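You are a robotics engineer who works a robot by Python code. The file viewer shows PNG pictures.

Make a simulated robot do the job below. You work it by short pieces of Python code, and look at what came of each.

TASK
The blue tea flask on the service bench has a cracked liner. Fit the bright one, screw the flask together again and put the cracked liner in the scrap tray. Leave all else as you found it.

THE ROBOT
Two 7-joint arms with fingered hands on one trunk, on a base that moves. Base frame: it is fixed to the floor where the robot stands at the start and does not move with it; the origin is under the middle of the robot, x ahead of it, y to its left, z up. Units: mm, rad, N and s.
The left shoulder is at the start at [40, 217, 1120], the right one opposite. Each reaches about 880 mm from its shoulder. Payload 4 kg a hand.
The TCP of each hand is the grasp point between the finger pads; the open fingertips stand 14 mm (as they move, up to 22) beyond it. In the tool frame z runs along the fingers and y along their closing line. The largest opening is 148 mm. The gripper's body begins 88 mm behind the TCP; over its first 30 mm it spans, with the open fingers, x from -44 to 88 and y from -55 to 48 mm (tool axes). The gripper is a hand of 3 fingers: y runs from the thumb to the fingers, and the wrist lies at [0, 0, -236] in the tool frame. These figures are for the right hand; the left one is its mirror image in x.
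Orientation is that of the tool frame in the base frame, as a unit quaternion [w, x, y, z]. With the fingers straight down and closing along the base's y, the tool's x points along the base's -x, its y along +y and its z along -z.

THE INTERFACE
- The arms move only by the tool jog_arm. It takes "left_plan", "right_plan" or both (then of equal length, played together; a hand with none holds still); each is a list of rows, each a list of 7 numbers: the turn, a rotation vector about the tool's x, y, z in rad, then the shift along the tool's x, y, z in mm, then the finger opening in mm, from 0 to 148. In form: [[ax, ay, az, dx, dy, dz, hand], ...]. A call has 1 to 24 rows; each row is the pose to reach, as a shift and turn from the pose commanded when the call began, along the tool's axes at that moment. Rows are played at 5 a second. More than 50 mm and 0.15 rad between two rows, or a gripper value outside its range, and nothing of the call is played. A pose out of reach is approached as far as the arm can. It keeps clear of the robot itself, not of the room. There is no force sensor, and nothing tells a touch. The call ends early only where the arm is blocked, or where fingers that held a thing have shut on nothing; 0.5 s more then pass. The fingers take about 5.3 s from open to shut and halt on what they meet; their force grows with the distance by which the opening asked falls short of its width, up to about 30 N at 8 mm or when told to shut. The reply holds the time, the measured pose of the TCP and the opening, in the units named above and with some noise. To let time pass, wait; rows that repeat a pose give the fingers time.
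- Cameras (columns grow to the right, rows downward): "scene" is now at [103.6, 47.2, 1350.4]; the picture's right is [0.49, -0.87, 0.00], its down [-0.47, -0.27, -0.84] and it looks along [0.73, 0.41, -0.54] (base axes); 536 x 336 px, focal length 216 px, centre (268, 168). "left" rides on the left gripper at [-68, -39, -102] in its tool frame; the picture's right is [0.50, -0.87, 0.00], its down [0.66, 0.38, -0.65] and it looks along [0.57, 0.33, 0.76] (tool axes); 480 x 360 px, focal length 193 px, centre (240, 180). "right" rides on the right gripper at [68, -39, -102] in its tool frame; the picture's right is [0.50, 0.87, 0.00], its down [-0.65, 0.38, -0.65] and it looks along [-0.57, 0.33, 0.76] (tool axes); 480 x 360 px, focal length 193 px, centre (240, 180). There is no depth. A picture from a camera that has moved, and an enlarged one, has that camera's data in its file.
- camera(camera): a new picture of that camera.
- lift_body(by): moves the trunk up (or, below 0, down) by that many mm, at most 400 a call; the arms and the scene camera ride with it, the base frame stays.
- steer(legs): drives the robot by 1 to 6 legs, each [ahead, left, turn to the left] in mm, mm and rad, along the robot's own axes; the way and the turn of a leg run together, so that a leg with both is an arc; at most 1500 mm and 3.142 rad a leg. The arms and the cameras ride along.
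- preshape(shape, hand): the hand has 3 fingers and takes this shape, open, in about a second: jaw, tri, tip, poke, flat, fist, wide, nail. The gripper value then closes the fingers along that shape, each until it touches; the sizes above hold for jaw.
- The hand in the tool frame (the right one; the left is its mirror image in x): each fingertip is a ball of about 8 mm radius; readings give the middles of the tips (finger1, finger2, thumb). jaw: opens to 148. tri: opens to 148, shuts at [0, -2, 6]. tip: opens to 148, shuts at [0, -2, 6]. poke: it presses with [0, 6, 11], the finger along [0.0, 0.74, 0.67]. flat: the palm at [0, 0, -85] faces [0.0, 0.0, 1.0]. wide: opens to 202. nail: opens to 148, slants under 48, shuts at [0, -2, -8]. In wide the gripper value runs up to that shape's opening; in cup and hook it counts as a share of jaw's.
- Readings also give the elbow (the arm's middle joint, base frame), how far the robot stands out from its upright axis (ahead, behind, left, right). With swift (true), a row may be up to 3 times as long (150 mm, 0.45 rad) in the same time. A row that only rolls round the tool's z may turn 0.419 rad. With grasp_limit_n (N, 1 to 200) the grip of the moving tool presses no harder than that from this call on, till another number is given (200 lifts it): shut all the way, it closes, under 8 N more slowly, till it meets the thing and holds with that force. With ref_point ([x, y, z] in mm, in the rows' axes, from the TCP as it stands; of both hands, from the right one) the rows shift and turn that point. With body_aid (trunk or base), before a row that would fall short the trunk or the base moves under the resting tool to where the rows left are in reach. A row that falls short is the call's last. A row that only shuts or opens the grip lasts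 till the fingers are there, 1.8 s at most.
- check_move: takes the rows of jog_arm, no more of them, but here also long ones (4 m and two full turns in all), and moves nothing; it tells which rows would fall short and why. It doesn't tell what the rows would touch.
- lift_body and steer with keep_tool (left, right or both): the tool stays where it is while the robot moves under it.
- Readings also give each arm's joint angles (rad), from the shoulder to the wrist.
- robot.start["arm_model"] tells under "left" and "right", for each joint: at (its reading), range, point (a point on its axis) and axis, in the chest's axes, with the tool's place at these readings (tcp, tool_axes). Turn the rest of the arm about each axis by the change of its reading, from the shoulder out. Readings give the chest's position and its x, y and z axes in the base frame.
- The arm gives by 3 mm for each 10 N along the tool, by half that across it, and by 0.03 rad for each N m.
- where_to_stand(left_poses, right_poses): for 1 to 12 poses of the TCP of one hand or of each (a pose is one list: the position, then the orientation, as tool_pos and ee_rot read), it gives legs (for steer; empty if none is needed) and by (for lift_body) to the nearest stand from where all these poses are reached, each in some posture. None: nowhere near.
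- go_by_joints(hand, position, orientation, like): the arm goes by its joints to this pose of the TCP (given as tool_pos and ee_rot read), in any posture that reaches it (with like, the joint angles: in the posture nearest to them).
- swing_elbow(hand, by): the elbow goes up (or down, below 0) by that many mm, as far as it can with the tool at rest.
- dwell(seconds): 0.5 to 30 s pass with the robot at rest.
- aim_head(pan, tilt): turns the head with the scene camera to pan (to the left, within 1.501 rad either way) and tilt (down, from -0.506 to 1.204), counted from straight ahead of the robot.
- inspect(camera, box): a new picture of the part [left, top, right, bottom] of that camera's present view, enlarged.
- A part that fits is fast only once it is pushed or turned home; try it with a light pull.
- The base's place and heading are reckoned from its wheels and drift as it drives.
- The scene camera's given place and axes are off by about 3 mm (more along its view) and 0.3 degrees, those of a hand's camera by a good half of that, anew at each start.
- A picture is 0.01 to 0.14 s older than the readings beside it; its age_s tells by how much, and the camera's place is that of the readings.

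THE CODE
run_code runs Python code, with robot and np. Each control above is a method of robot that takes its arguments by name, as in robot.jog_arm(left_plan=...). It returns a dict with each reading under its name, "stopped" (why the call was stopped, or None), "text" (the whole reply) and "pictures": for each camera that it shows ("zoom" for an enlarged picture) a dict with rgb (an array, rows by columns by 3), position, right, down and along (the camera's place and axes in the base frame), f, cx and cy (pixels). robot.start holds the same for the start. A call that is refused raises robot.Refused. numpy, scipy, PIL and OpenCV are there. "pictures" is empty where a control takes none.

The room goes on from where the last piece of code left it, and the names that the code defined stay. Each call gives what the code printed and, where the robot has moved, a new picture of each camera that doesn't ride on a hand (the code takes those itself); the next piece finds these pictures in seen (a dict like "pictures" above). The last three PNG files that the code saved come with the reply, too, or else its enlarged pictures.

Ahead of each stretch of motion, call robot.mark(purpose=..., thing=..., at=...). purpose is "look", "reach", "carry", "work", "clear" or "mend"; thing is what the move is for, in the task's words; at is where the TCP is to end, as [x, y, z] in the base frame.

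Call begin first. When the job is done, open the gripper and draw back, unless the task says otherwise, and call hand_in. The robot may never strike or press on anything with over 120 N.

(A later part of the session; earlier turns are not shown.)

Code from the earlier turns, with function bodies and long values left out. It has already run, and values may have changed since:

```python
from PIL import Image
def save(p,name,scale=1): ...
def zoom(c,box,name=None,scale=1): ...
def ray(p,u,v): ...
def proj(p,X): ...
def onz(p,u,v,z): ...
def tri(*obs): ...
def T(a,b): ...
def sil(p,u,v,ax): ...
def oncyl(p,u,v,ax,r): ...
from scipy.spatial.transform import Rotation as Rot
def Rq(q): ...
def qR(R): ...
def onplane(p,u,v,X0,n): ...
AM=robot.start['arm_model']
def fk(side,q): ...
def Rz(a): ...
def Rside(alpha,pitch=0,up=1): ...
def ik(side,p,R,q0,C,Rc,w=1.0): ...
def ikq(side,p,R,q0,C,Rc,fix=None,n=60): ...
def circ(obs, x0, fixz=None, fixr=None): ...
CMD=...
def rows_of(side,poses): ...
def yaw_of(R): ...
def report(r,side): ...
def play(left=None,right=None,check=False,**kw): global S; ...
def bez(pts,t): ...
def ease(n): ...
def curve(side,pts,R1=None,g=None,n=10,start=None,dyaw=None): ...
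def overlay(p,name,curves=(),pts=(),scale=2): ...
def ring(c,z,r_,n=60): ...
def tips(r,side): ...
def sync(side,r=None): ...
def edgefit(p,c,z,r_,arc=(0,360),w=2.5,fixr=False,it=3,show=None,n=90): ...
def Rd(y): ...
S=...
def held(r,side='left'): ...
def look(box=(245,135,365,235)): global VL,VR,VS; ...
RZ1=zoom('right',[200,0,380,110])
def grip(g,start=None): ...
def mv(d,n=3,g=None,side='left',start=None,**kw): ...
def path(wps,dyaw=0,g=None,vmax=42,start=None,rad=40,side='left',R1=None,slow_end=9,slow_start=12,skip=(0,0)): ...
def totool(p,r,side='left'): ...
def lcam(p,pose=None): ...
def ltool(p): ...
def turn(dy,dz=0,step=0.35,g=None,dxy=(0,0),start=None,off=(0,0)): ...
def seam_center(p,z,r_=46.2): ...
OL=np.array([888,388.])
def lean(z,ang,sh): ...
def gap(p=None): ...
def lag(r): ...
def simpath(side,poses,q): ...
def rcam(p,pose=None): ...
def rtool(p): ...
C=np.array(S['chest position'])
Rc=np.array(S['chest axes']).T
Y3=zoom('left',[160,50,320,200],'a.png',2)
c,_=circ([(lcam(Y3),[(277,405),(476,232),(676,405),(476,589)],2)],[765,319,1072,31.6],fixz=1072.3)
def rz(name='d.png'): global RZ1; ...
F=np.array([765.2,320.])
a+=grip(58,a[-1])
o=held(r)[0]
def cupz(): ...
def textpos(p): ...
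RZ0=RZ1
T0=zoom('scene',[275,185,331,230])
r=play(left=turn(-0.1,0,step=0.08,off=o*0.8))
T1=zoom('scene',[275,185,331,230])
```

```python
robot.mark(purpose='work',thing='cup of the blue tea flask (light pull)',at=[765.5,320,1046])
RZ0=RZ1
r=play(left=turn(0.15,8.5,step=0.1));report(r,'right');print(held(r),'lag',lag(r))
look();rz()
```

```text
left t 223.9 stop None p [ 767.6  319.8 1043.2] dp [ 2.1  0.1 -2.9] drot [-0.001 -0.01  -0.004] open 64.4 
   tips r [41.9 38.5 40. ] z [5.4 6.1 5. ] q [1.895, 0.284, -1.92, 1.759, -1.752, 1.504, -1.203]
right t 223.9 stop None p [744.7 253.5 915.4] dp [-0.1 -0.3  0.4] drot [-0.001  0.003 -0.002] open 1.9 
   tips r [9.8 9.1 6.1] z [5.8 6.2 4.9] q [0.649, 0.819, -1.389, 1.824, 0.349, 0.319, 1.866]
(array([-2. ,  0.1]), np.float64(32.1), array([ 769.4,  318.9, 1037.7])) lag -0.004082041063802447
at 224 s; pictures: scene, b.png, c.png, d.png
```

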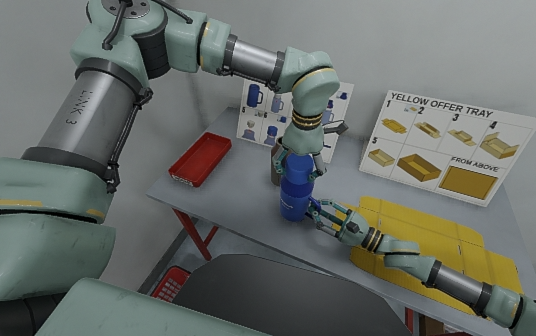

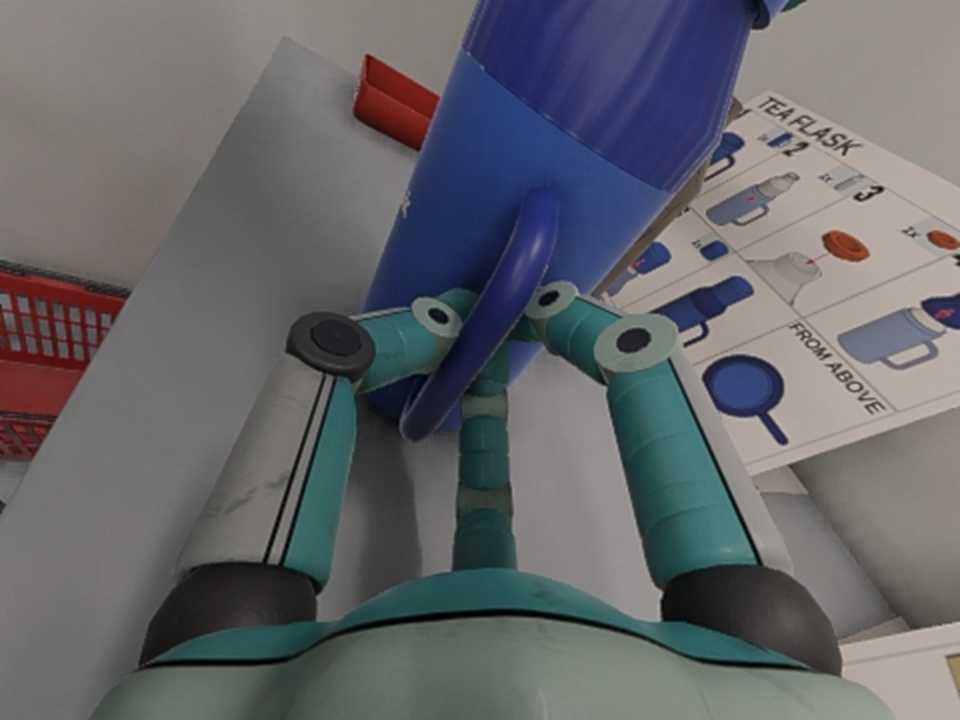

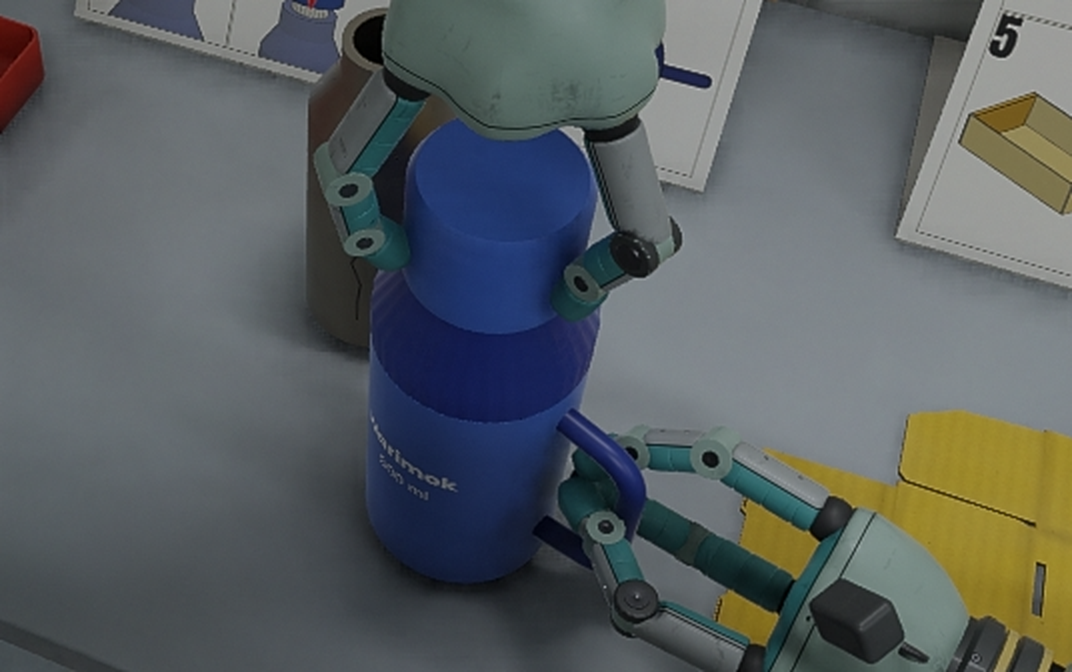

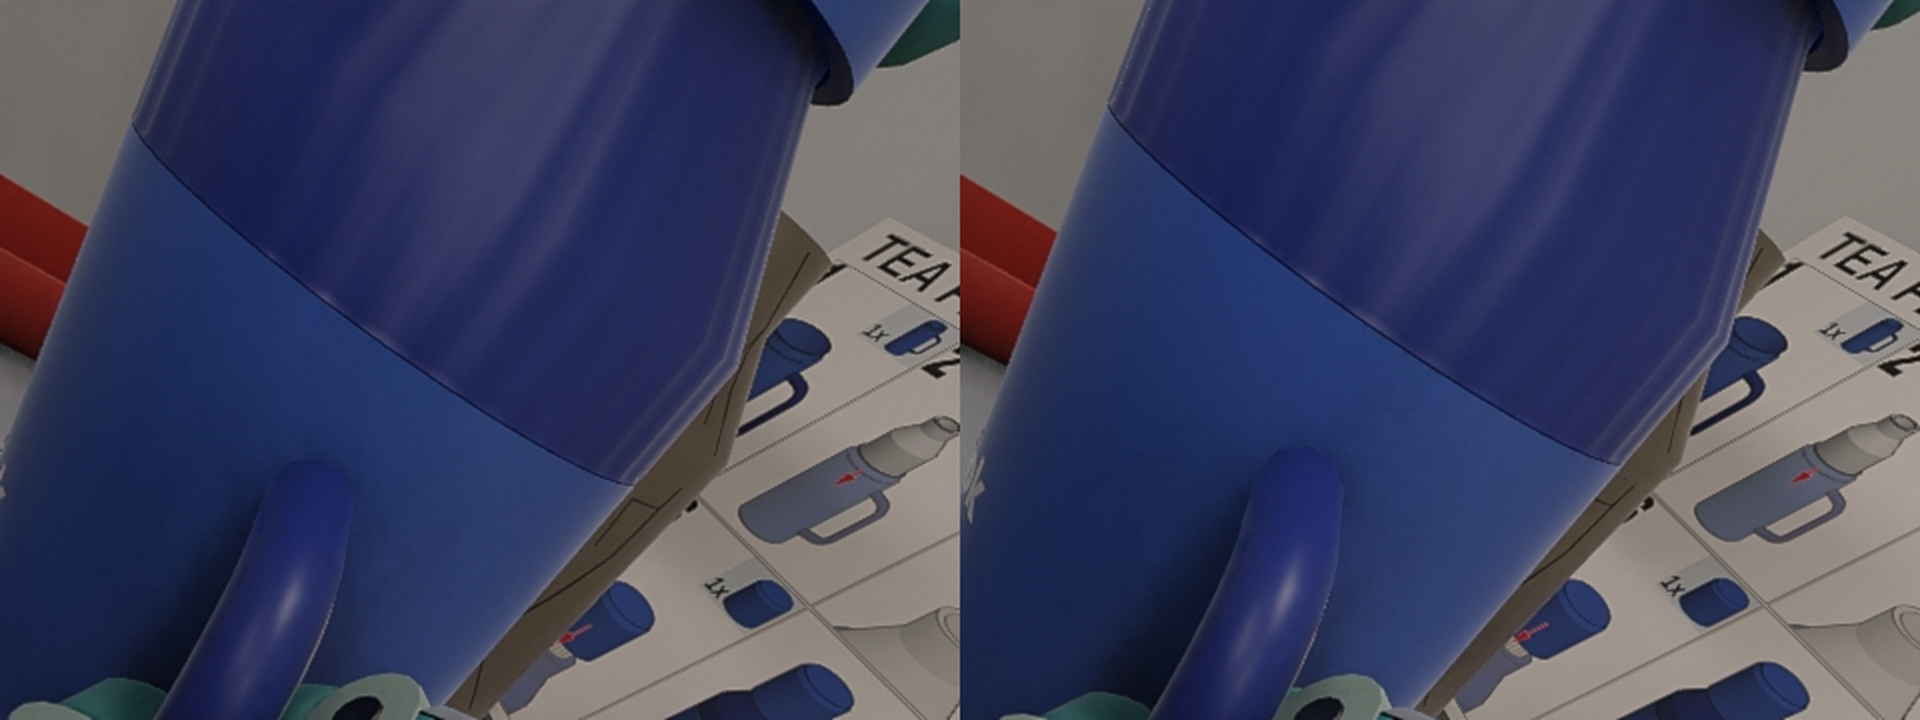

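```python
e=rcam(VR)
for uv in [(465,48),(372,295),(670,192),(525,368),(770,20)]: print(sil(e,uv[0]/2,uv[1]/2,np.array([770,319.])))
robot.mark(purpose='clear',thing='blue tea flask',at=[772,319,1105])
p0,R0,g0=CMD['left'];pr=CMD['right']
a=curve('left',[p0+[6,-1,-6.3]],None,n=3);b=[(pr[0],pr[1],66)]*3
r=play(left=a,right=b);print(held(r))
e=rcam(robot.camera(camera='right')['pictures']['right']);save(e,'a.png',2)
r=play(left=grip(104))
Y4=robot.camera(camera='right')['pictures']['right'];save(Y4,'b.png',2);Y5=robot.camera(camera='left')['pictures']['left'];save(Y5,'c.png',2)
```

```text
(42.1, 971.3)
(36.2, 857.0)
(-47.8, 975.2)
(-53.4, 877.3)
(-35.7, 1023.3)
left t 226.0 stop None p [ 772.3  319.4 1040.3] dp [0.8 0.7 0.5] drot [ 0.004 -0.001 -0.004] open 64.3 
   tips r [39.4 39.7 40. ] z [5.8 6.6 5. ] q [1.887, 0.272, -1.927, 1.723, -1.744, 1.511, -1.232]
right t 226.0 stop None p [745.1 253.2 914.5] dp [ 0.3 -0.6 -0.5] drot [-0.003  0.    -0.001] open 66.0 
   tips r [41.2 39.8 41.3] z [6.1 6.  5.5] q [0.653, 0.82, -1.393, 1.822, 0.346, 0.321, 1.868]
(array([ 0.1, -0.3]), np.float64(31.7), array([ 772. ,  319.2, 1034.5]))
left t 227.3 stop None p [ 772.2  319.8 1040.5] dp [0.7 1.1 0.7] drot [ 0.004 -0.001 -0.004] open 100.7 
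   tips r [60.  59.5 58.2] z [5.8 6.4 6.2] q [1.887, 0.272, -1.927, 1.723, -1.744, 1.511, -1.234]
at 227 s; pictures: scene, a.png, b.png, c.png
```

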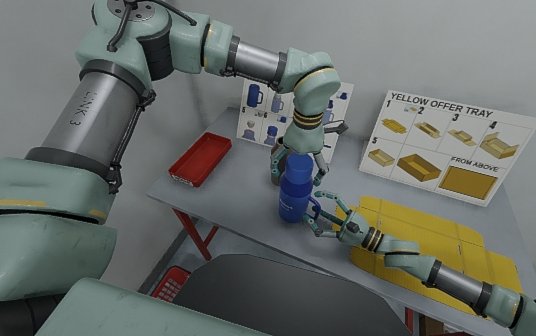

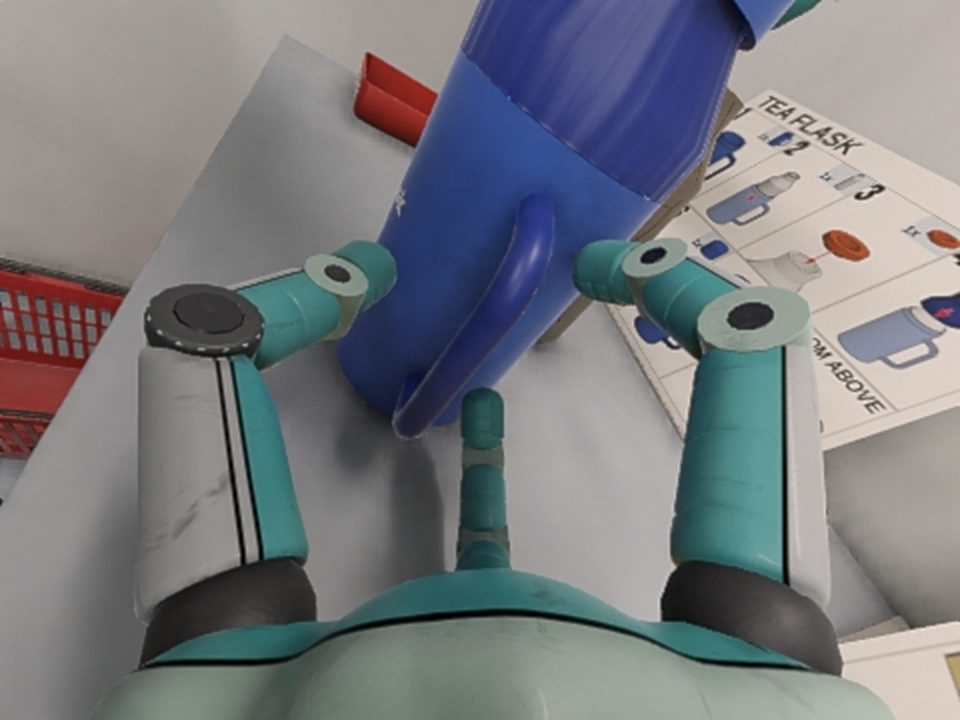

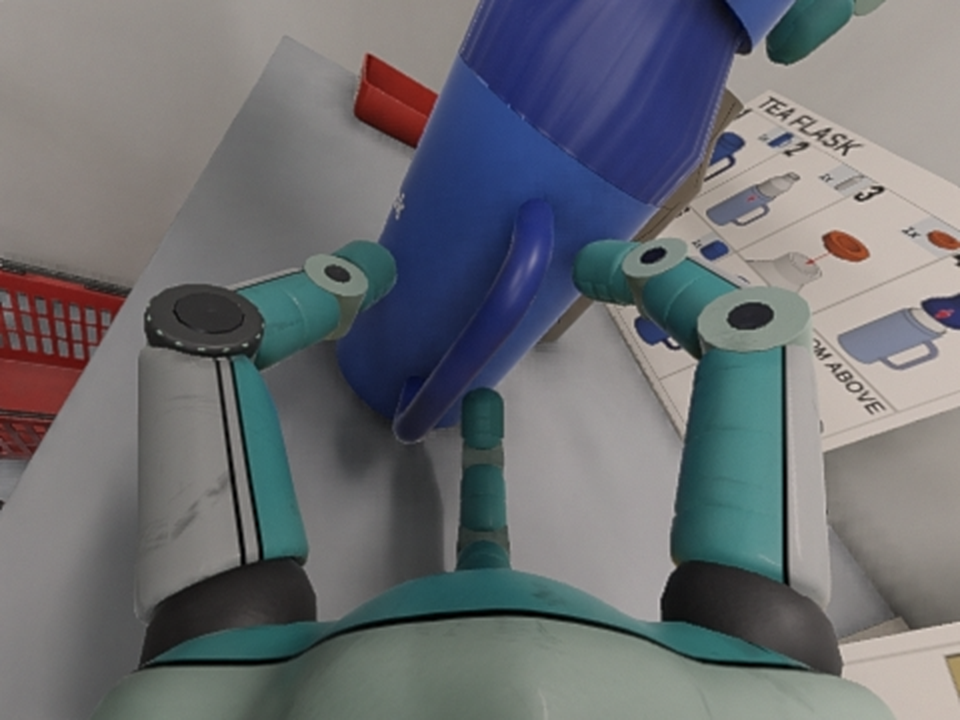

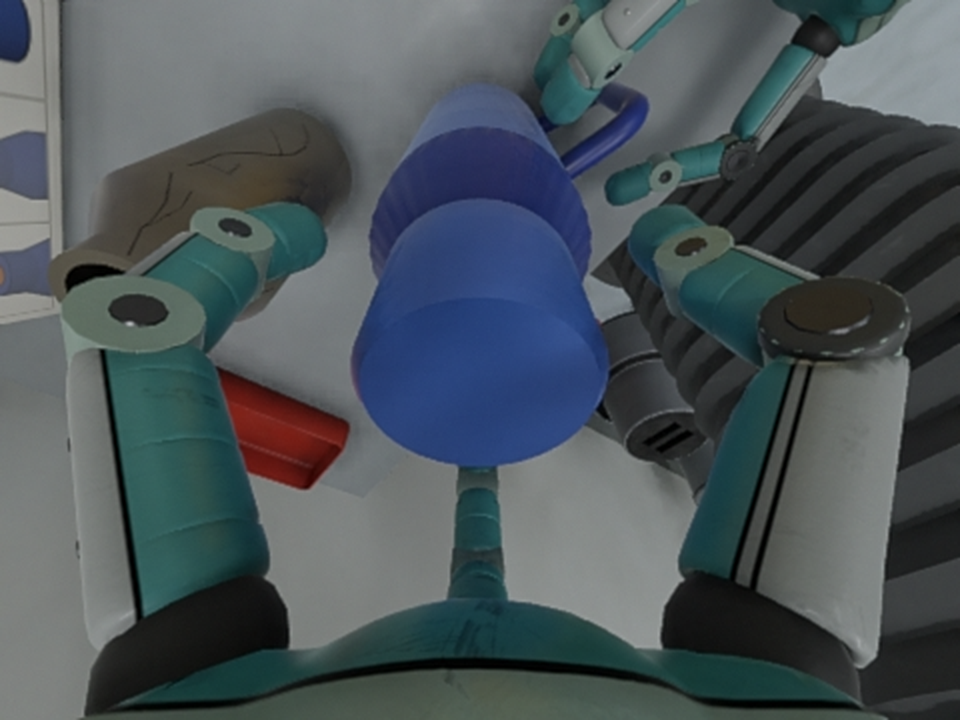

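```python
print(CMD)
p=robot.camera(camera='scene')
save(p['pictures']['scene'],'sc.png',2)
print(p['text'][:2500])
```

```text
{'right': [array([744.8, 253.8, 915. ]), array([[ 0.021,  0.94 ,  0.341],
       [ 0.056, -0.342,  0.938],
       [ 0.998, -0.   , -0.06 ]]), 66], 'left': [array([ 771.475,  318.702, 1039.8  ]), array([[-0.863,  0.506, -0.   ],
       [ 0.506,  0.863,  0.   ],
       [ 0.   ,  0.   , -1.   ]]), 104]}
taken
at 227 s; pictures: sc.png
```

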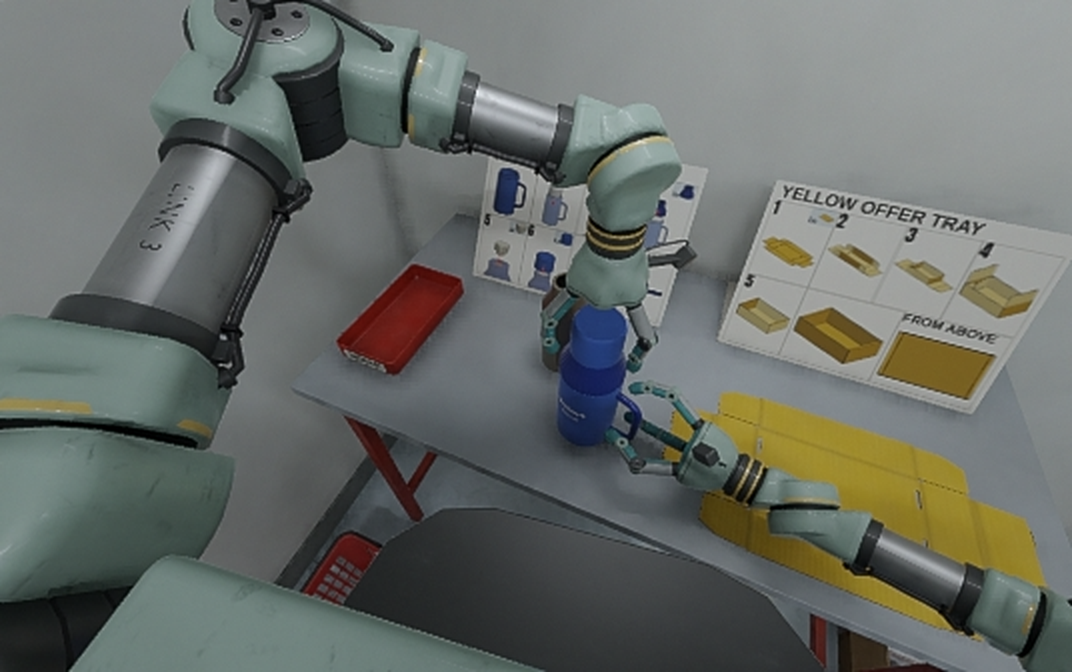

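```python
ZT=zoom('scene',(155,120,245,195),'c.png',2)
VL=robot.camera(camera='left')['pictures']['left'];save(VL,'a.png',2)
VR=robot.camera(camera='right')['pictures']['right'];save(VR,'b.png',2)
print(ZT['rgb'].shape)
print({k:S[k] for k in S if k not in('text','pictures')})
```

```text
(336, 536, 3)
{'stopped': None, 'time': 227.3, 'left_tool_pos': [772.2, 319.8, 1040.5], 'left_ee_rot': [0.0, 0.264, 0.965, 0.002], 'left_opening': 100.7, 'left_shape': 'jaw', 'left_fingertips': [[-52.1, 29.8, 5.8], [51.3, 30.2, 6.4], [0.3, -58.2, 6.2]], 'left_joint angles': [1.887, 0.272, -1.927, 1.723, -1.744, 1.511, -1.234], 'left_elbow': [673.1, 570.9, 1351.9], 'right_tool_pos': [744.8, 253.5, 914.8], 'right_ee_rot': [-0.392, 0.597, 0.418, 0.561], 'right_opening': 66.0, 'right_shape': 'jaw', 'right_fingertips': [[35.3, 21.2, 6.1], [-34.6, 19.7, 6.0], [0.1, -41.3, 5.5]], 'right_joint angles': [0.653, 0.819, -1.393, 1.822, 0.346, 0.321, 1.868], 'right_elbow': [526.1, -187.3, 1039.8], "left joints allow a turn about the tool's z of": [1.745, -4.712], 'trunk travel left (down, up)': [-421.0, 84.0], 'robot x, y, heading': [297.2, 264.2, 0.045], 'stands out': [558.0, 276.0, 353.0, 536.0], 'chest position': [301.5, 265.2, 1249.9], 'chest axes': [[0.999, 0.0438, -0.0042], [-0.0438, 0.999, 0.0009], [0.0043, -0.0007, 1.0]], 'head pan, tilt': [0.248, 0.848]}
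at 227 s; pictures: c.png, a.png, b.png
```

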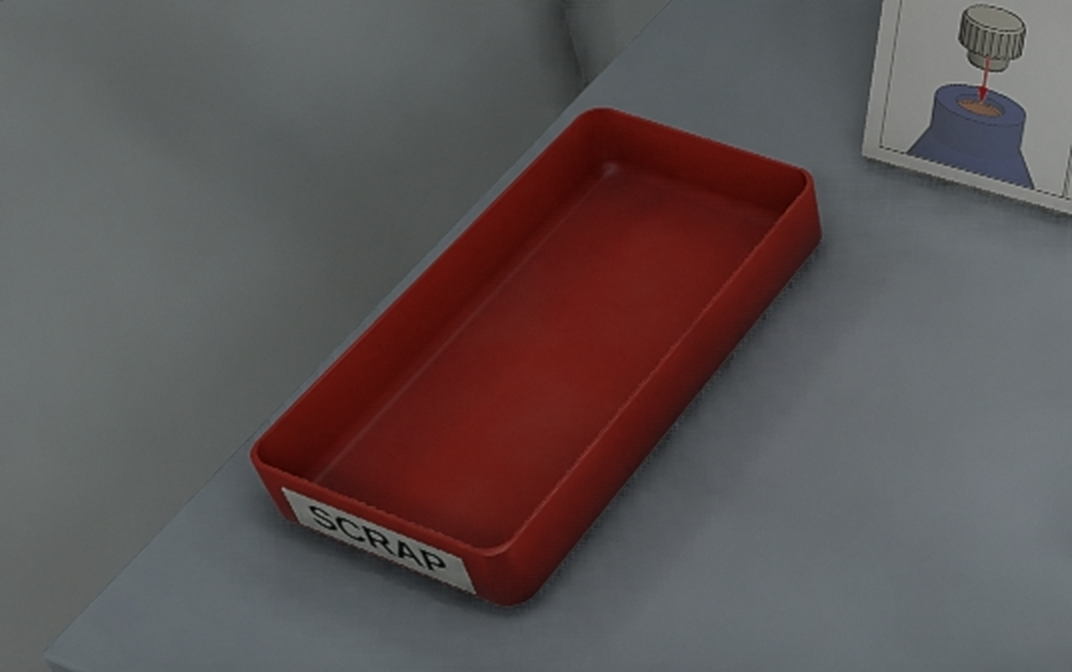

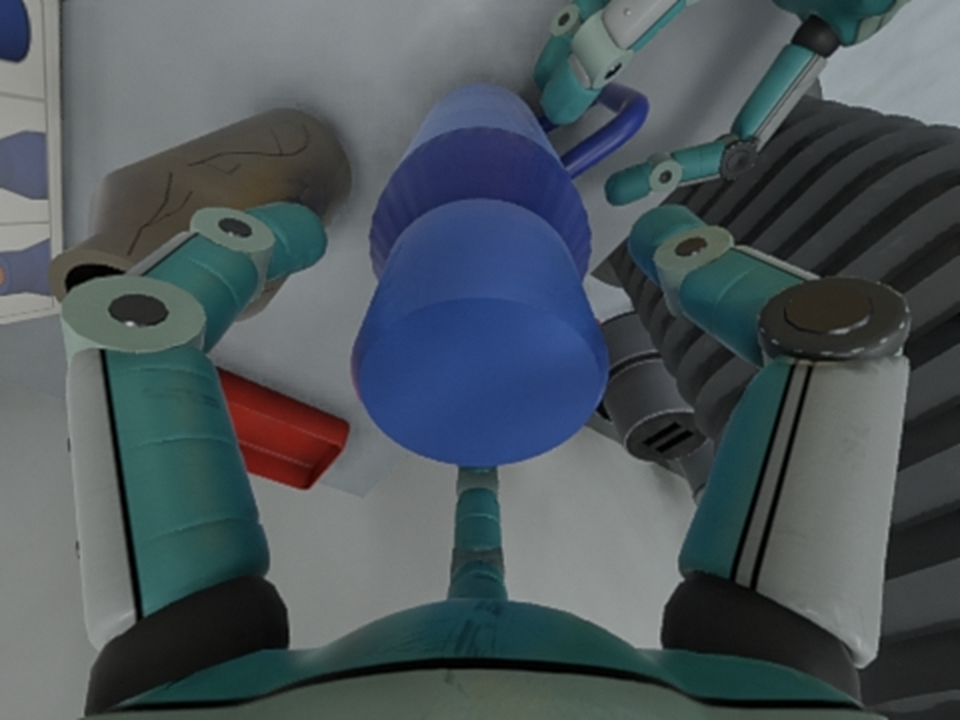

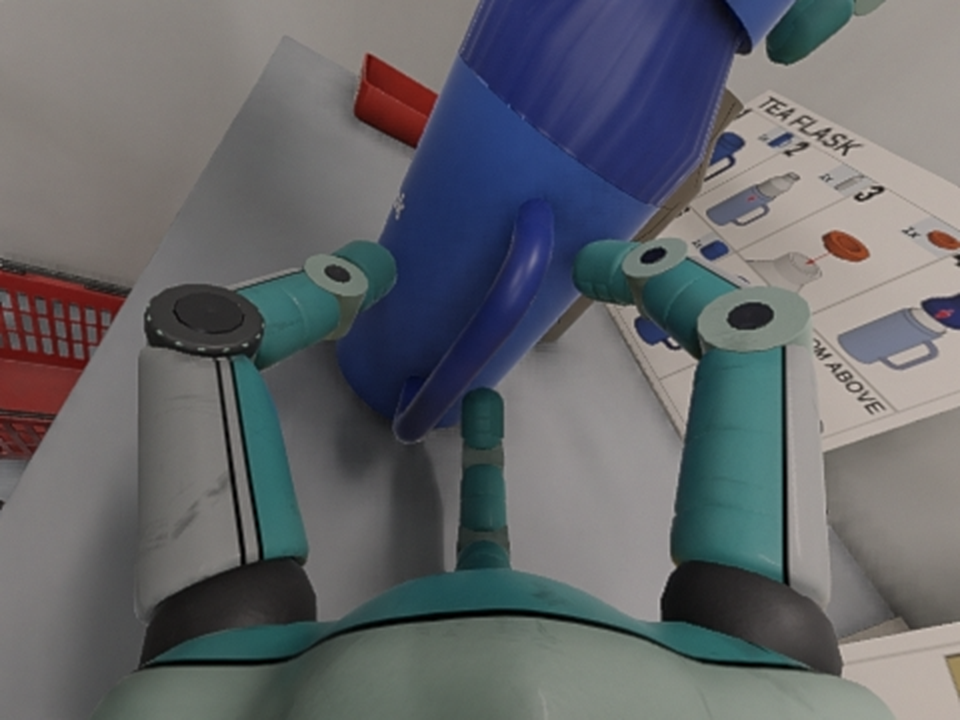

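```python
# tray edges
for z in (858,862):
    print('z',z)
    for nm,pts in dict(left=[(270,428),(420,277),(570,124)],right=[(530,530),(660,365),(795,205)],near=[(275,477),(370,514),(465,550)],far=[(630,112),(710,139),(790,164)]).items():
        print(nm,[onz(ZT,u/2,v/2,z)[:2].round(1) for u,v in pts])
print('base right',[onz(ZT,u/2,v/2,820)[:2].round(1) for u,v in [(545,585),(680,418),(810,255)]])
print('base near',[onz(ZT,u/2,v/2,820)[:2].round(1) for u,v in [(300,526),(400,566),(490,602)]])
# finger geometry from the right camera (tool frame)
cam=dict(position=np.array([68,-39,-102.]),right=np.array([.5,.866,0]),down=np.array([-.655,.378,-.654]),along=np.array([-.567,.327,.756]),f=193,cx=240,cy=180)
for w in (8,10,12):
    for nm,(u,v) in dict(kn=(203,313),knL=(145,315),knR=(262,318),knT=(205,284),dj=(337,273),djL=(306,268),djR=(367,278),djT=(335,254)).items():
        o,d=ray(cam,u/2,v/2);P=o+d*(w-o[0])/d[0];print(w,nm,P.round(1),end=' | ')
    print()
ZR=zoom('scene',(295,180,385,250),'a.png',2)
ZL=zoom('left',(250,0,430,135),'b.png',2)
```

```text
z 858
left [array([798.7, 786.7]), array([895.2, 773.9]), array([1008.1,  759.9])]
right [array([781.5, 657.9]), array([877.1, 648.5]), array([986. , 633.9])]
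near [array([776.4, 769.7]), array([770.5, 722.7]), array([765.3, 677.4])]
far [array([1024.4,  736.5]), array([1017.2,  691.1]), array([1011.6,  647.6])]
z 862
left [array([796.1, 783.4]), array([891.9, 770.7]), array([1004.1,  756.8])]
right [array([778.9, 655.4]), array([873.9, 646.1]), array([982.1, 631.6])]
near [array([773.9, 766.5]), array([768.1, 719.8]), array([762.9, 674.8])]
far [array([1020.2,  733.5]), array([1013.1,  688.4]), array([1007.5,  645.2])]
base right [array([781.8, 661.5]), array([880.8, 648.6]), array([992.9, 634.9])]
base near [array([780. , 774.8]), array([773.4, 723.5]), array([767.7, 678.7])]
8 kn [  8.  -63.1 -42.7] | 8 knL [  8.  -69.4 -48. ] | 8 knR [  8.  -54.7 -38.2] | 8 knT [  8.  -66.5 -35.2] | 8 dj [  8.  -46.8 -12.3] | 8 djL [  8.  -53.5 -16. ] | 8 djR [  8.  -39.7  -8.5] | 8 djT [  8.  -49.7  -4.4] | 
10 kn [ 10.  -62.3 -44.7] | 10 knL [ 10.  -68.4 -49.8] | 10 knR [ 10.  -54.1 -40.3] | 10 knT [ 10.  -65.6 -37.4] | 10 dj [ 10.  -46.6 -15.3] | 10 djL [ 10.  -53.  -18.9] | 10 djR [ 10.  -39.7 -11.6] | 10 djT [ 10.  -49.3  -7.6] | 
12 kn [ 12.  -61.5 -46.7] | 12 knL [ 12.  -67.4 -51.6] | 12 knR [ 12.  -53.6 -42.5] | 12 knT [ 12.  -64.7 -39.6] | 12 dj [ 12.  -46.3 -18.3] | 12 djL [ 12.  -52.5 -21.7] | 12 djR [ 12.  -39.7 -14.7] | 12 djT [ 12.  -48.9 -10.9] |
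at 227 s; pictures: a.png, b.png
```

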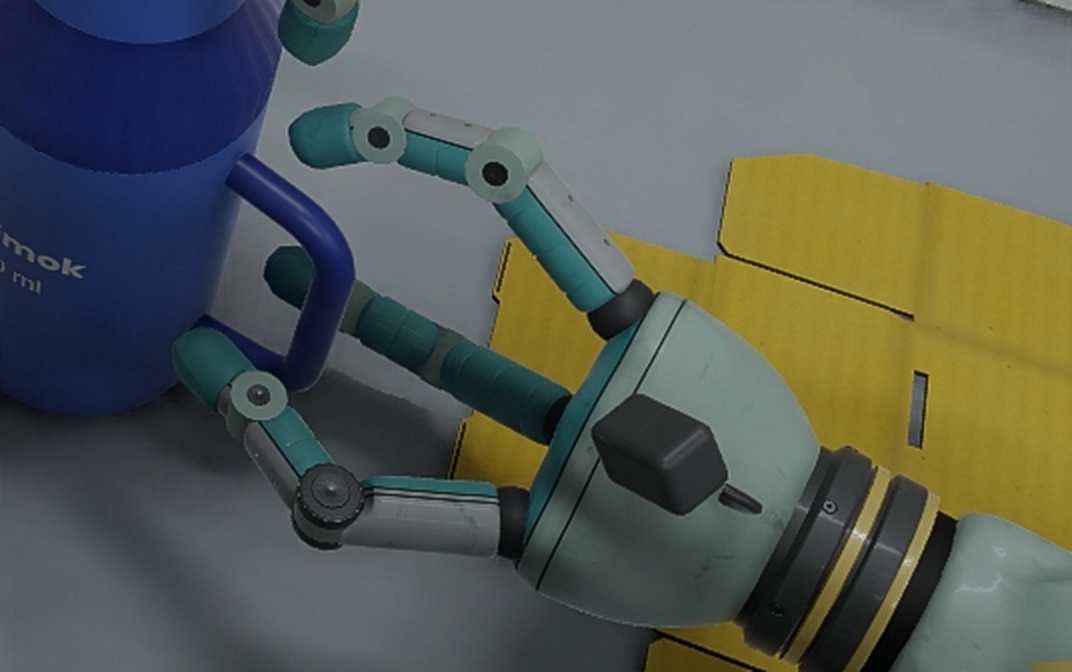

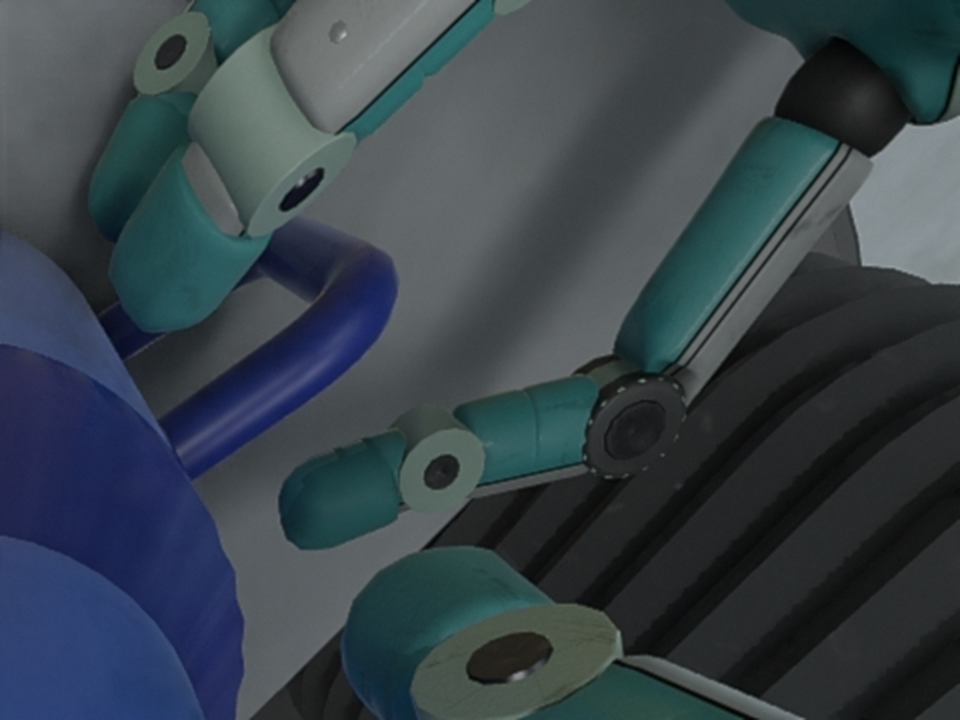

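```python
sc=p['pictures']['scene']
ZW=zoom('scene',(110,215,230,305),'a.png',2)
print([onz(sc,u/2,v/2,0).round() for u,v in [(293,587),(330,535),(372,482)]])
print('bench left edge',[onz(sc,u/2,v/2,820).round() for u,v in [(292,385),(458,214)]])
print('card base',[onz(sc,u/2,v/2,820).round() for u,v in [(472,278),(540,296),(660,325)]])
print(C,Rc,AM['left']['range'],OL)
save(robot.start['pictures']['scene'],'b.png',2)
```

```text
[array([ 463., 1065.,    0.]), array([ 621., 1046.,    0.]), array([ 814., 1009.,    0.])]
bench left edge [array([697., 834., 820.]), array([1278.,  766.,  820.])]
card base [array([1056.,  636.,  820.]), array([1044.,  475.,  820.]), array([1032.,  221.,  820.])]
[ 302.1  267.1 1250.6] [[ 0.999 -0.044  0.004]
 [ 0.044  0.999  0.001]
 [-0.004 -0.001  1.   ]] [[-1.15192, 2.96706], [-0.40143, 2.56563], [-2.56563, 2.56563], [0.03491, 2.51327], [-2.86234, 2.86234], [-2.86234, 2.86234], [-3.00197, 3.00197]] [888. 388.]
at 227 s; pictures: a.png, b.png
```

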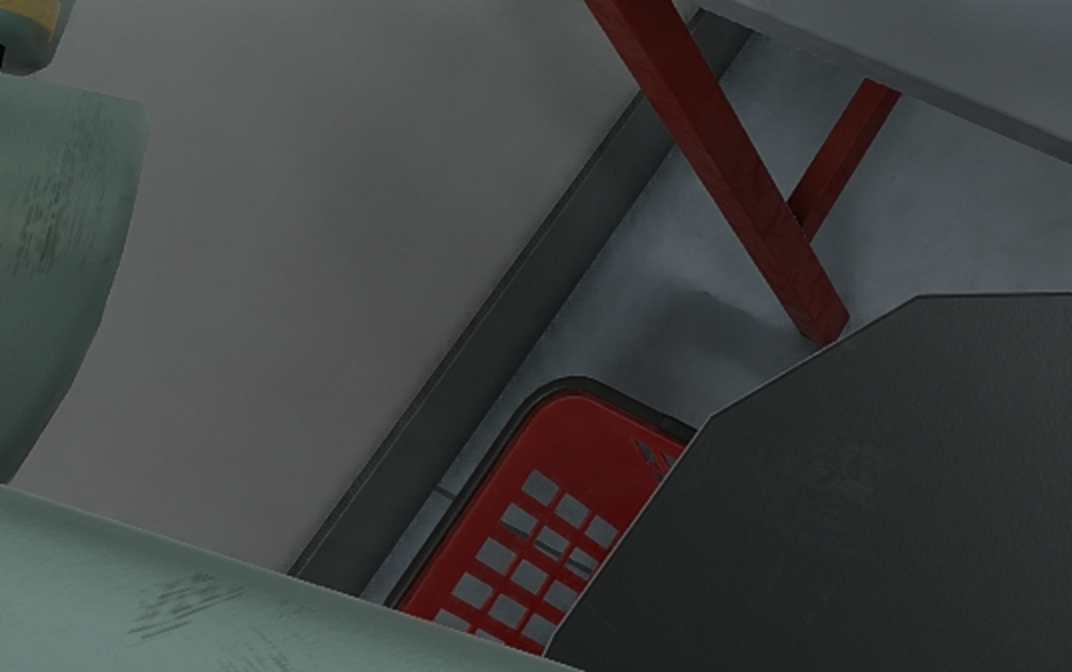

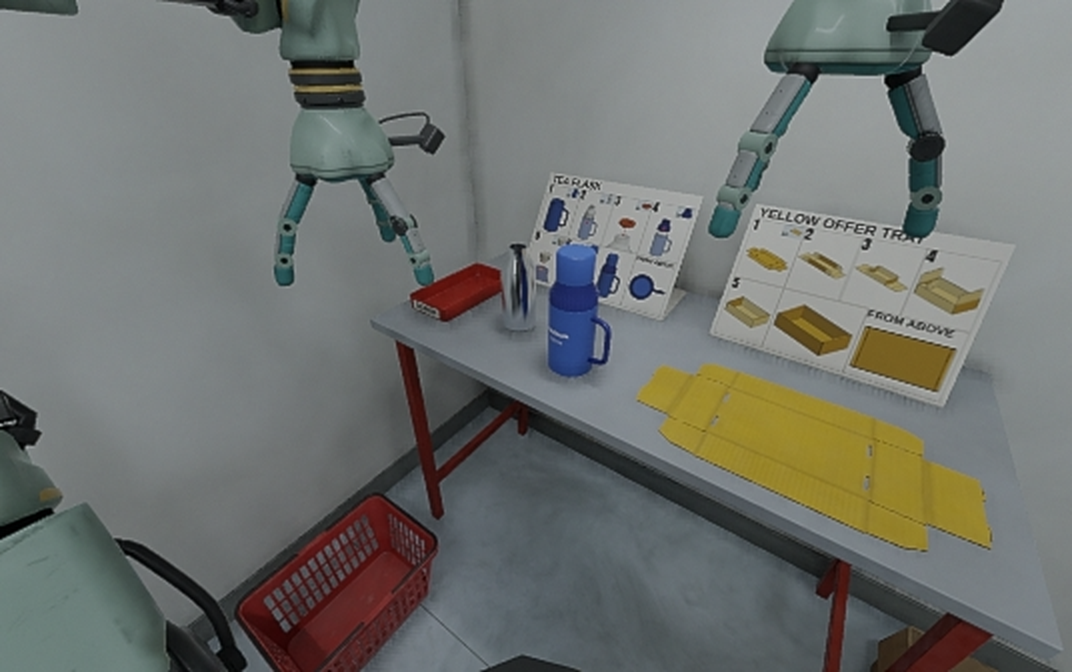

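```python
OLc=np.array([887.3,387.5]);YW=-0.645
pl=CMD['left'][0]
Lp=path([[pl[0],pl[1],1122],[*OLc,1122],[*OLc,1052]],R1=Rd(YW),rad=[22,30],vmax=34,skip=(3,1))
Lp=[(a,b,104 if (i<4) else 72) for i,(a,b,c) in enumerate(Lp)]
pr=CMD['right'][0];zb=-CMD['right'][1][:,2]
Rp=curve('right',[pr+zb*70,pr+zb*150+np.array([0,0,45])],n=len(Lp))
for a,b in zip(Lp,Rp): print(a[0].round(),a[2],b[0].round())
r=play(left=Lp,right=Rp,check=True)
```

```text
[ 771.  319. 1049.] 104 [742. 247. 916.]
[ 771.  319. 1069.] 104 [738. 235. 917.]
[ 771.  319. 1100.] 104 [732. 219. 920.]
[ 788.  328. 1122.] 104 [726. 203. 925.]
[ 816.  345. 1122.] 72 [721. 188. 930.]
[ 844.  362. 1122.] 72 [715. 173. 936.]
[ 872.  378. 1121.] 72 [710. 158. 943.]
[ 887.  387. 1098.] 72 [705. 144. 950.]
[ 887.  388. 1074.] 72 [700. 130. 958.]
[ 887.  388. 1059.] 72 [696. 119. 965.]
[ 887.  388. 1052.] 72 [694. 113. 969.]
every row is in reach
left fingertips at the last pose, as now bent (base frame): [[947.0, 380.0, 1046.0], [864.0, 443.0, 1046.0], [852.0, 340.0, 1046.0]]
right fingertips at the last pose, as now bent (base frame): [[716.0, 114.0, 1004.0], [714.0, 110.0, 934.0], [657.0, 133.0, 969.0]]
at 227 s; pictures: scene
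```

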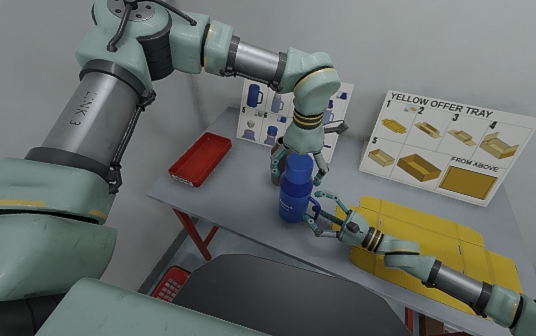

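```python
robot.mark(purpose='reach',thing='cracked liner',at=[887.3,387.5,1010])
r=play(left=Lp,right=Rp)
look()
LV=lcam(VL)
overlay(LV,'a.png',curves=[ring(OLc,1018,22.6),ring(OLc,1002,22.6)])
overlay(VS,'c.png',curves=[ring(OLc,1018,22.6)])
```

```text
left t 230.1 stop None p [ 887.4  388.5 1051.4] dp [ 0.1  1.  -0.6] drot [0.004 0.005 0.004] open 71.6 
   tips r [42.9 43.5 44.3] z [6.4 6.2 6.4] q [1.855, 0.257, -2.002, 1.206, -1.662, 1.618, -1.894]
right t 230.1 stop None p [693.9 114.4 969.6] dp [0.3 1.3 0.6] drot [-0.002  0.001  0.   ] open 66.0 
   tips r [41.2 39.8 41.3] z [6.1 6.  5.5] q [0.679, 1.25, -1.461, 2.004, 0.241, 0.611, 1.888]
at 230 s; pictures: scene, b.png, a.png, c.png
```

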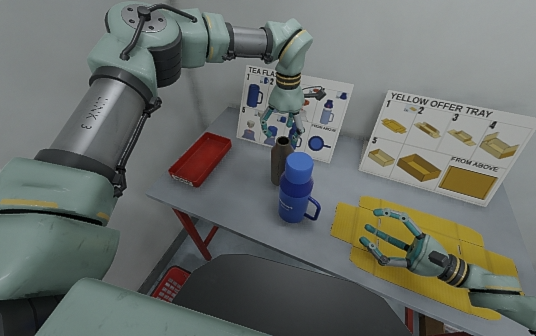

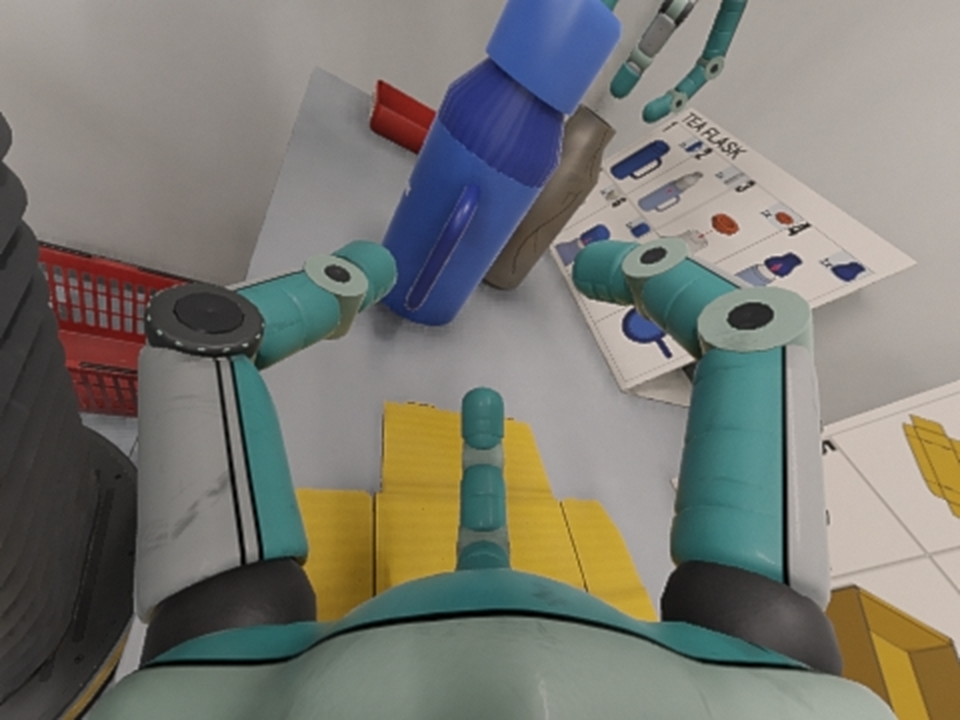

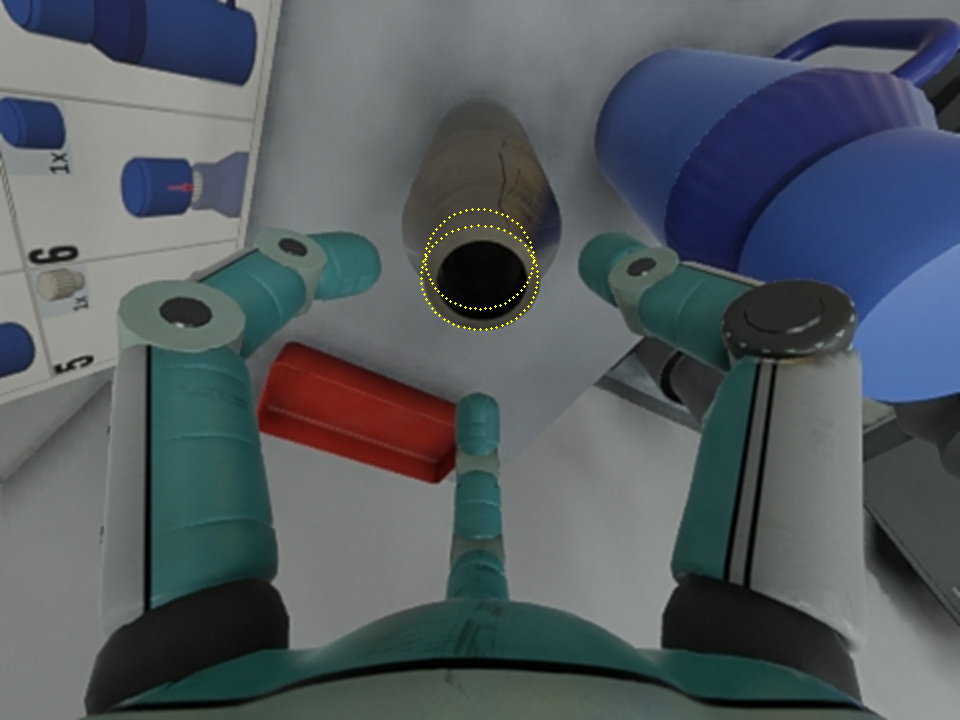

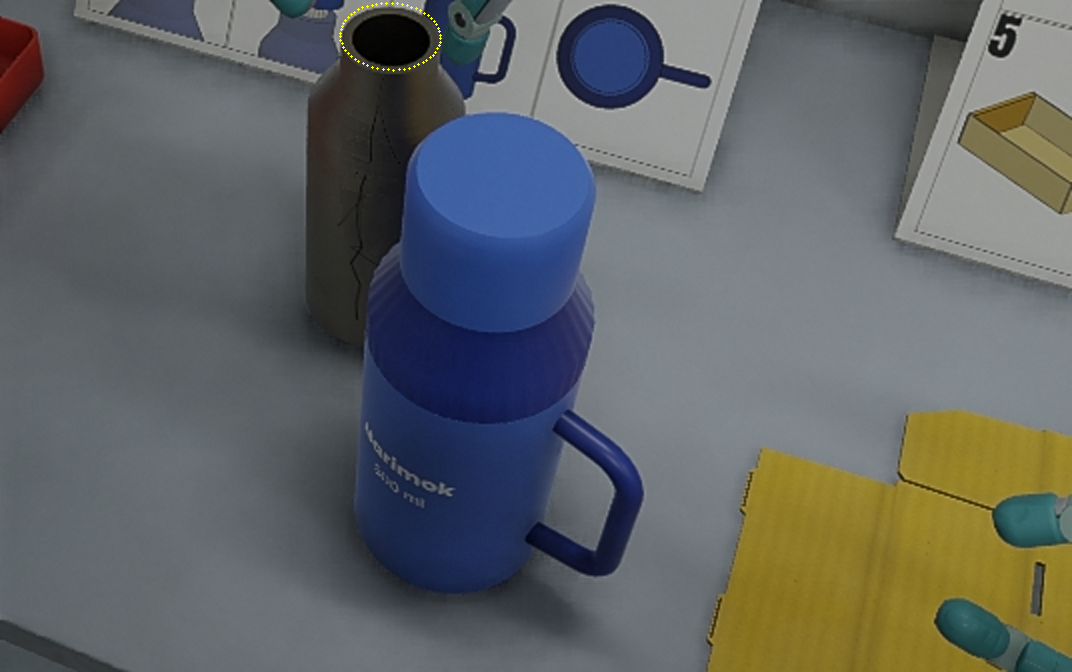

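```python
print(circ([(LV,[(437,281),(483,240),(529,281),(483,320),(450,252),(516,252),(451,309),(515,309)],2),(VS,[(351,39),(390,13),(430,39),(390,65)],2)],[887,387,1018,17]))
A=-0.122;U=np.array([np.cos(A),np.sin(A),0]);Vv=np.array([-U[1],U[0],0]);N0=np.array([768.3,721.9,0])
def Rp_(th): return Rot.from_rotvec(-Vv*(np.pi/2-th)).as_matrix()@Rd(YW)
TH=np.radians(11.5)
print(Rp_(TH).round(3))
def liner_pts(P,R):
    prof=[(-7,21.5),(9,21.5),(35,37.4),(70,37.4),(110,37.4),(150,37.4),(180,37.4),(190.5,27)]
    a=np.linspace(0,2*np.pi,24,endpoint=False)
    X=np.vstack([np.c_[r_*np.cos(a),r_*np.sin(a),np.full(24,z)] for z,r_ in prof])
    return X@R.T+P
G0=np.array([*OLc,1011.])
PE=N0+U*31+np.array([0,0,896.]);PA=PE+np.array([0,0,50])
st=[G0,Rd(YW),36]
CP=path([G0+[0,8,62],[850,560,1060],[PE[0],PE[1],1000],PA],R1=Rp_(TH),start=st,vmax=34,rad=[35,90,35],skip=(3,1))
q=S['left_joint angles'];sm=simpath('left',[st]+CP,q)
for (P,R,g),(qq,e,pts) in zip(CP,sm[1:]):
    X=liner_pts(P,R);print(P.round(),'pitch',round(np.degrees(np.arcsin(-R[2,2]))),'zmin',X[:,2].min().round(),'xmax',X[:,0].max().round(),'ymax',X[:,1].max().round(),'q',qq.round(2),round(e,1),'elb',pts[3].round())
r=play(left=[tuple(st)]+CP+[(PE,Rp_(TH),36)],check=True)
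```

```text
(array([ 886. ,  387.1, 1017.7,   17.7]), 0.24)
[[-0.111  0.204  0.973]
 [ 0.517  0.848 -0.119]
 [-0.849  0.489 -0.199]]
[ 887.  389. 1021.] pitch 90 zmin 830.0 xmax 924.0 ymax 426.0 q [ 1.79  0.26 -2.01  1.2  -1.68  1.56 -1.87] 0.1 elb [ 679.  565. 1319.]
[ 887.  392. 1041.] pitch 90 zmin 851.0 xmax 924.0 ymax 429.0 q [ 1.83  0.26 -2.    1.2  -1.67  1.59 -1.89] 0.0 elb [ 676.  566. 1332.]
[ 884.  408. 1067.] pitch 90 zmin 876.0 xmax 922.0 ymax 445.0 q [ 1.88  0.3  -2.01  1.22 -1.66  1.63 -1.93] 0.0 elb [ 669.  579. 1348.]
[ 877.  440. 1070.] pitch 86 zmin 878.0 xmax 925.0 ymax 476.0 q [ 1.91  0.42 -2.01  1.37 -1.7   1.56 -1.86] 0.0 elb [ 653.  619. 1354.]
[ 870.  472. 1067.] pitch 79 zmin 875.0 xmax 940.0 ymax 508.0 q [ 1.93  0.56 -2.01  1.57 -1.8   1.42 -1.71] 0.1 elb [ 629.  666. 1354.]
[ 863.  504. 1064.] pitch 72 zmin 874.0 xmax 953.0 ymax 540.0 q [ 1.95  0.7  -2.02  1.74 -1.93  1.31 -1.59] 0.1 elb [ 601.  708. 1349.]
[ 855.  536. 1059.] pitch 65 zmin 875.0 xmax 964.0 ymax 571.0 q [ 1.95  0.83 -2.05  1.88 -2.08  1.21 -1.48] 0.1 elb [ 569.  746. 1337.]
[ 846.  567. 1052.] pitch 58 zmin 877.0 xmax 973.0 ymax 602.0 q [ 1.93  0.97 -2.07  2.   -2.25  1.12 -1.39] 0.1 elb [ 534.  778. 1320.]
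[ 837.  598. 1044.] pitch 51 zmin 879.0 xmax 979.0 ymax 633.0 q [ 1.89  1.11 -2.08  2.08 -2.43  1.02 -1.31] 0.1 elb [ 496.  805. 1297.]
[ 828.  628. 1034.] pitch 44 zmin 883.0 xmax 984.0 ymax 662.0 q [ 1.82  1.24 -2.08  2.12 -2.62  0.9  -1.22] 0.1 elb [ 456.  826. 1273.]
[ 818.  658. 1023.] pitch 36 zmin 886.0 xmax 987.0 ymax 692.0 q [ 1.71  1.36 -2.06  2.13 -2.84  0.74 -1.08] 0.0 elb [ 417.  838. 1253.]
[ 809.  688. 1011.] pitch 29 zmin 891.0 xmax 987.0 ymax 721.0 q [ 1.12  1.46 -1.53  2.1  -2.86  0.59 -0.95] 65.4 elb [ 377.  845. 1223.]
[801. 712. 992.] pitch 22 zmin 890.0 xmax 987.0 ymax 745.0 q [ 0.57  1.48 -1.09  2.11 -2.86  0.55 -0.56] 216.1 elb [ 356.  846. 1210.]
[799. 718. 969.] pitch 15 zmin 886.0 xmax 989.0 ymax 751.0 q [-0.06  1.4  -0.51  2.19 -2.86  0.68 -0.5 ] 324.7 elb [ 334.  841. 1176.]
[799. 718. 953.] pitch 11 zmin 881.0 xmax 991.0 ymax 751.0 q [-0.24  0.96 -0.02  1.87 -2.86  0.17 -1.53] 0.2 elb [ 295.  780. 1040.]
[799. 718. 946.] pitch 11 zmin 873.0 xmax 991.0 ymax 751.0 q [-0.23  0.94 -0.03  1.85 -2.86  0.16 -1.54] 0.1 elb [ 295.  777. 1036.]
every row is in reach
left fingertips at the last pose, as now bent (base frame): [[813.0, 716.0, 936.0], [805.0, 756.0, 873.0], [796.0, 680.0, 873.0]]
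at 230 s; pictures: scene
```

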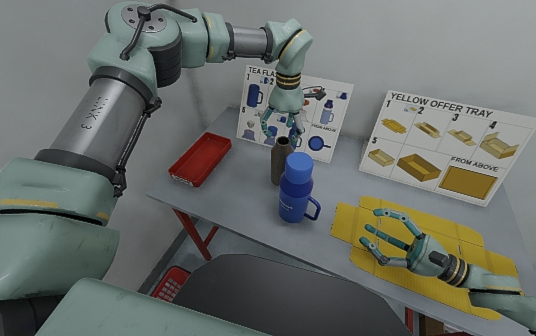

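```python
G0=np.array([886.3,387.2,1011.]);st=[G0,Rd(YW),33]
def lay_pose(th,zlow,s_edge):
    # lowest edge of the liner's foot at height zlow, s_edge along the tray
    R=Rp_(th);zt=R[:,2];dn=np.cross(zt,Vv);dn=dn if dn[2]<0 else -dn
    E=N0+U*s_edge+np.array([0,0,zlow]);return E-dn*37.4-zt*180,R
SE=31+180*np.cos(TH)-37.4*np.sin(TH);print(SE,lay_pose(TH,823,SE)[0])
PA,RA=lay_pose(np.radians(24),868,SE);print(PA)
CP=path([G0+[0,6,78],[858,570,1085],[PA[0]+4,PA[1],1040],PA],R1=RA,start=st,vmax=32,rad=[40,90,35],skip=(3,1),slow_end=6,slow_start=9)
for (P,R,g) in CP:
    X=liner_pts(P,R);print(P.round(),'pitch',round(np.degrees(np.arcsin(-R[2,2]))),'zmin',X[:,2].min().round(),'xmax',X[:,0].max().round(),'y',X[:,1].min().round(),X[:,1].max().round())
r=play(left=[tuple(st)]+CP+[(*lay_pose(TH,823,SE),33)],check=True)
```

```text
199.93008608454616 [799.07  718.127 895.535]
[818.627 715.729 975.379]
[ 886.  388. 1019.] pitch 90 zmin 829.0 xmax 923.0 y 351.0 425.0
[ 886.  389. 1036.] pitch 90 zmin 846.0 xmax 923.0 y 352.0 426.0
[ 886.  392. 1062.] pitch 90 zmin 871.0 xmax 923.0 y 355.0 430.0
[ 883.  412. 1085.] pitch 87 zmin 893.0 xmax 928.0 y 374.0 449.0
[ 878.  443. 1088.] pitch 82 zmin 895.0 xmax 939.0 y 403.0 479.0
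[ 873.  474. 1087.] pitch 77 zmin 895.0 xmax 949.0 y 432.0 510.0
[ 868.  505. 1086.] pitch 72 zmin 896.0 xmax 958.0 y 461.0 541.0
[ 863.  536. 1084.] pitch 67 zmin 898.0 xmax 966.0 y 490.0 572.0
[ 857.  567. 1080.] pitch 62 zmin 899.0 xmax 973.0 y 519.0 602.0
[ 851.  597. 1074.] pitch 57 zmin 900.0 xmax 979.0 y 548.0 632.0
[ 844.  627. 1067.] pitch 52 zmin 900.0 xmax 984.0 y 577.0 662.0
[ 837.  657. 1058.] pitch 47 zmin 901.0 xmax 986.0 y 605.0 691.0
[ 830.  686. 1049.] pitch 42 zmin 901.0 xmax 989.0 y 633.0 720.0
[ 824.  709. 1032.] pitch 37 zmin 895.0 xmax 992.0 y 654.0 742.0
[ 821.  716. 1010.] pitch 32 zmin 884.0 xmax 996.0 y 660.0 749.0
[820. 716. 993.] pitch 27 zmin 879.0 xmax 1001.0 y 659.0 749.0
[819. 716. 981.] pitch 24 zmin 874.0 xmax 1003.0 y 659.0 749.0
[819. 716. 975.] pitch 24 zmin 868.0 xmax 1003.0 y 659.0 749.0
every row is in reach
left fingertips at the last pose, as now bent (base frame): [[813.0, 716.0, 936.0], [805.0, 756.0, 873.0], [796.0, 680.0, 873.0]]
at 230 s; pictures: scene
```

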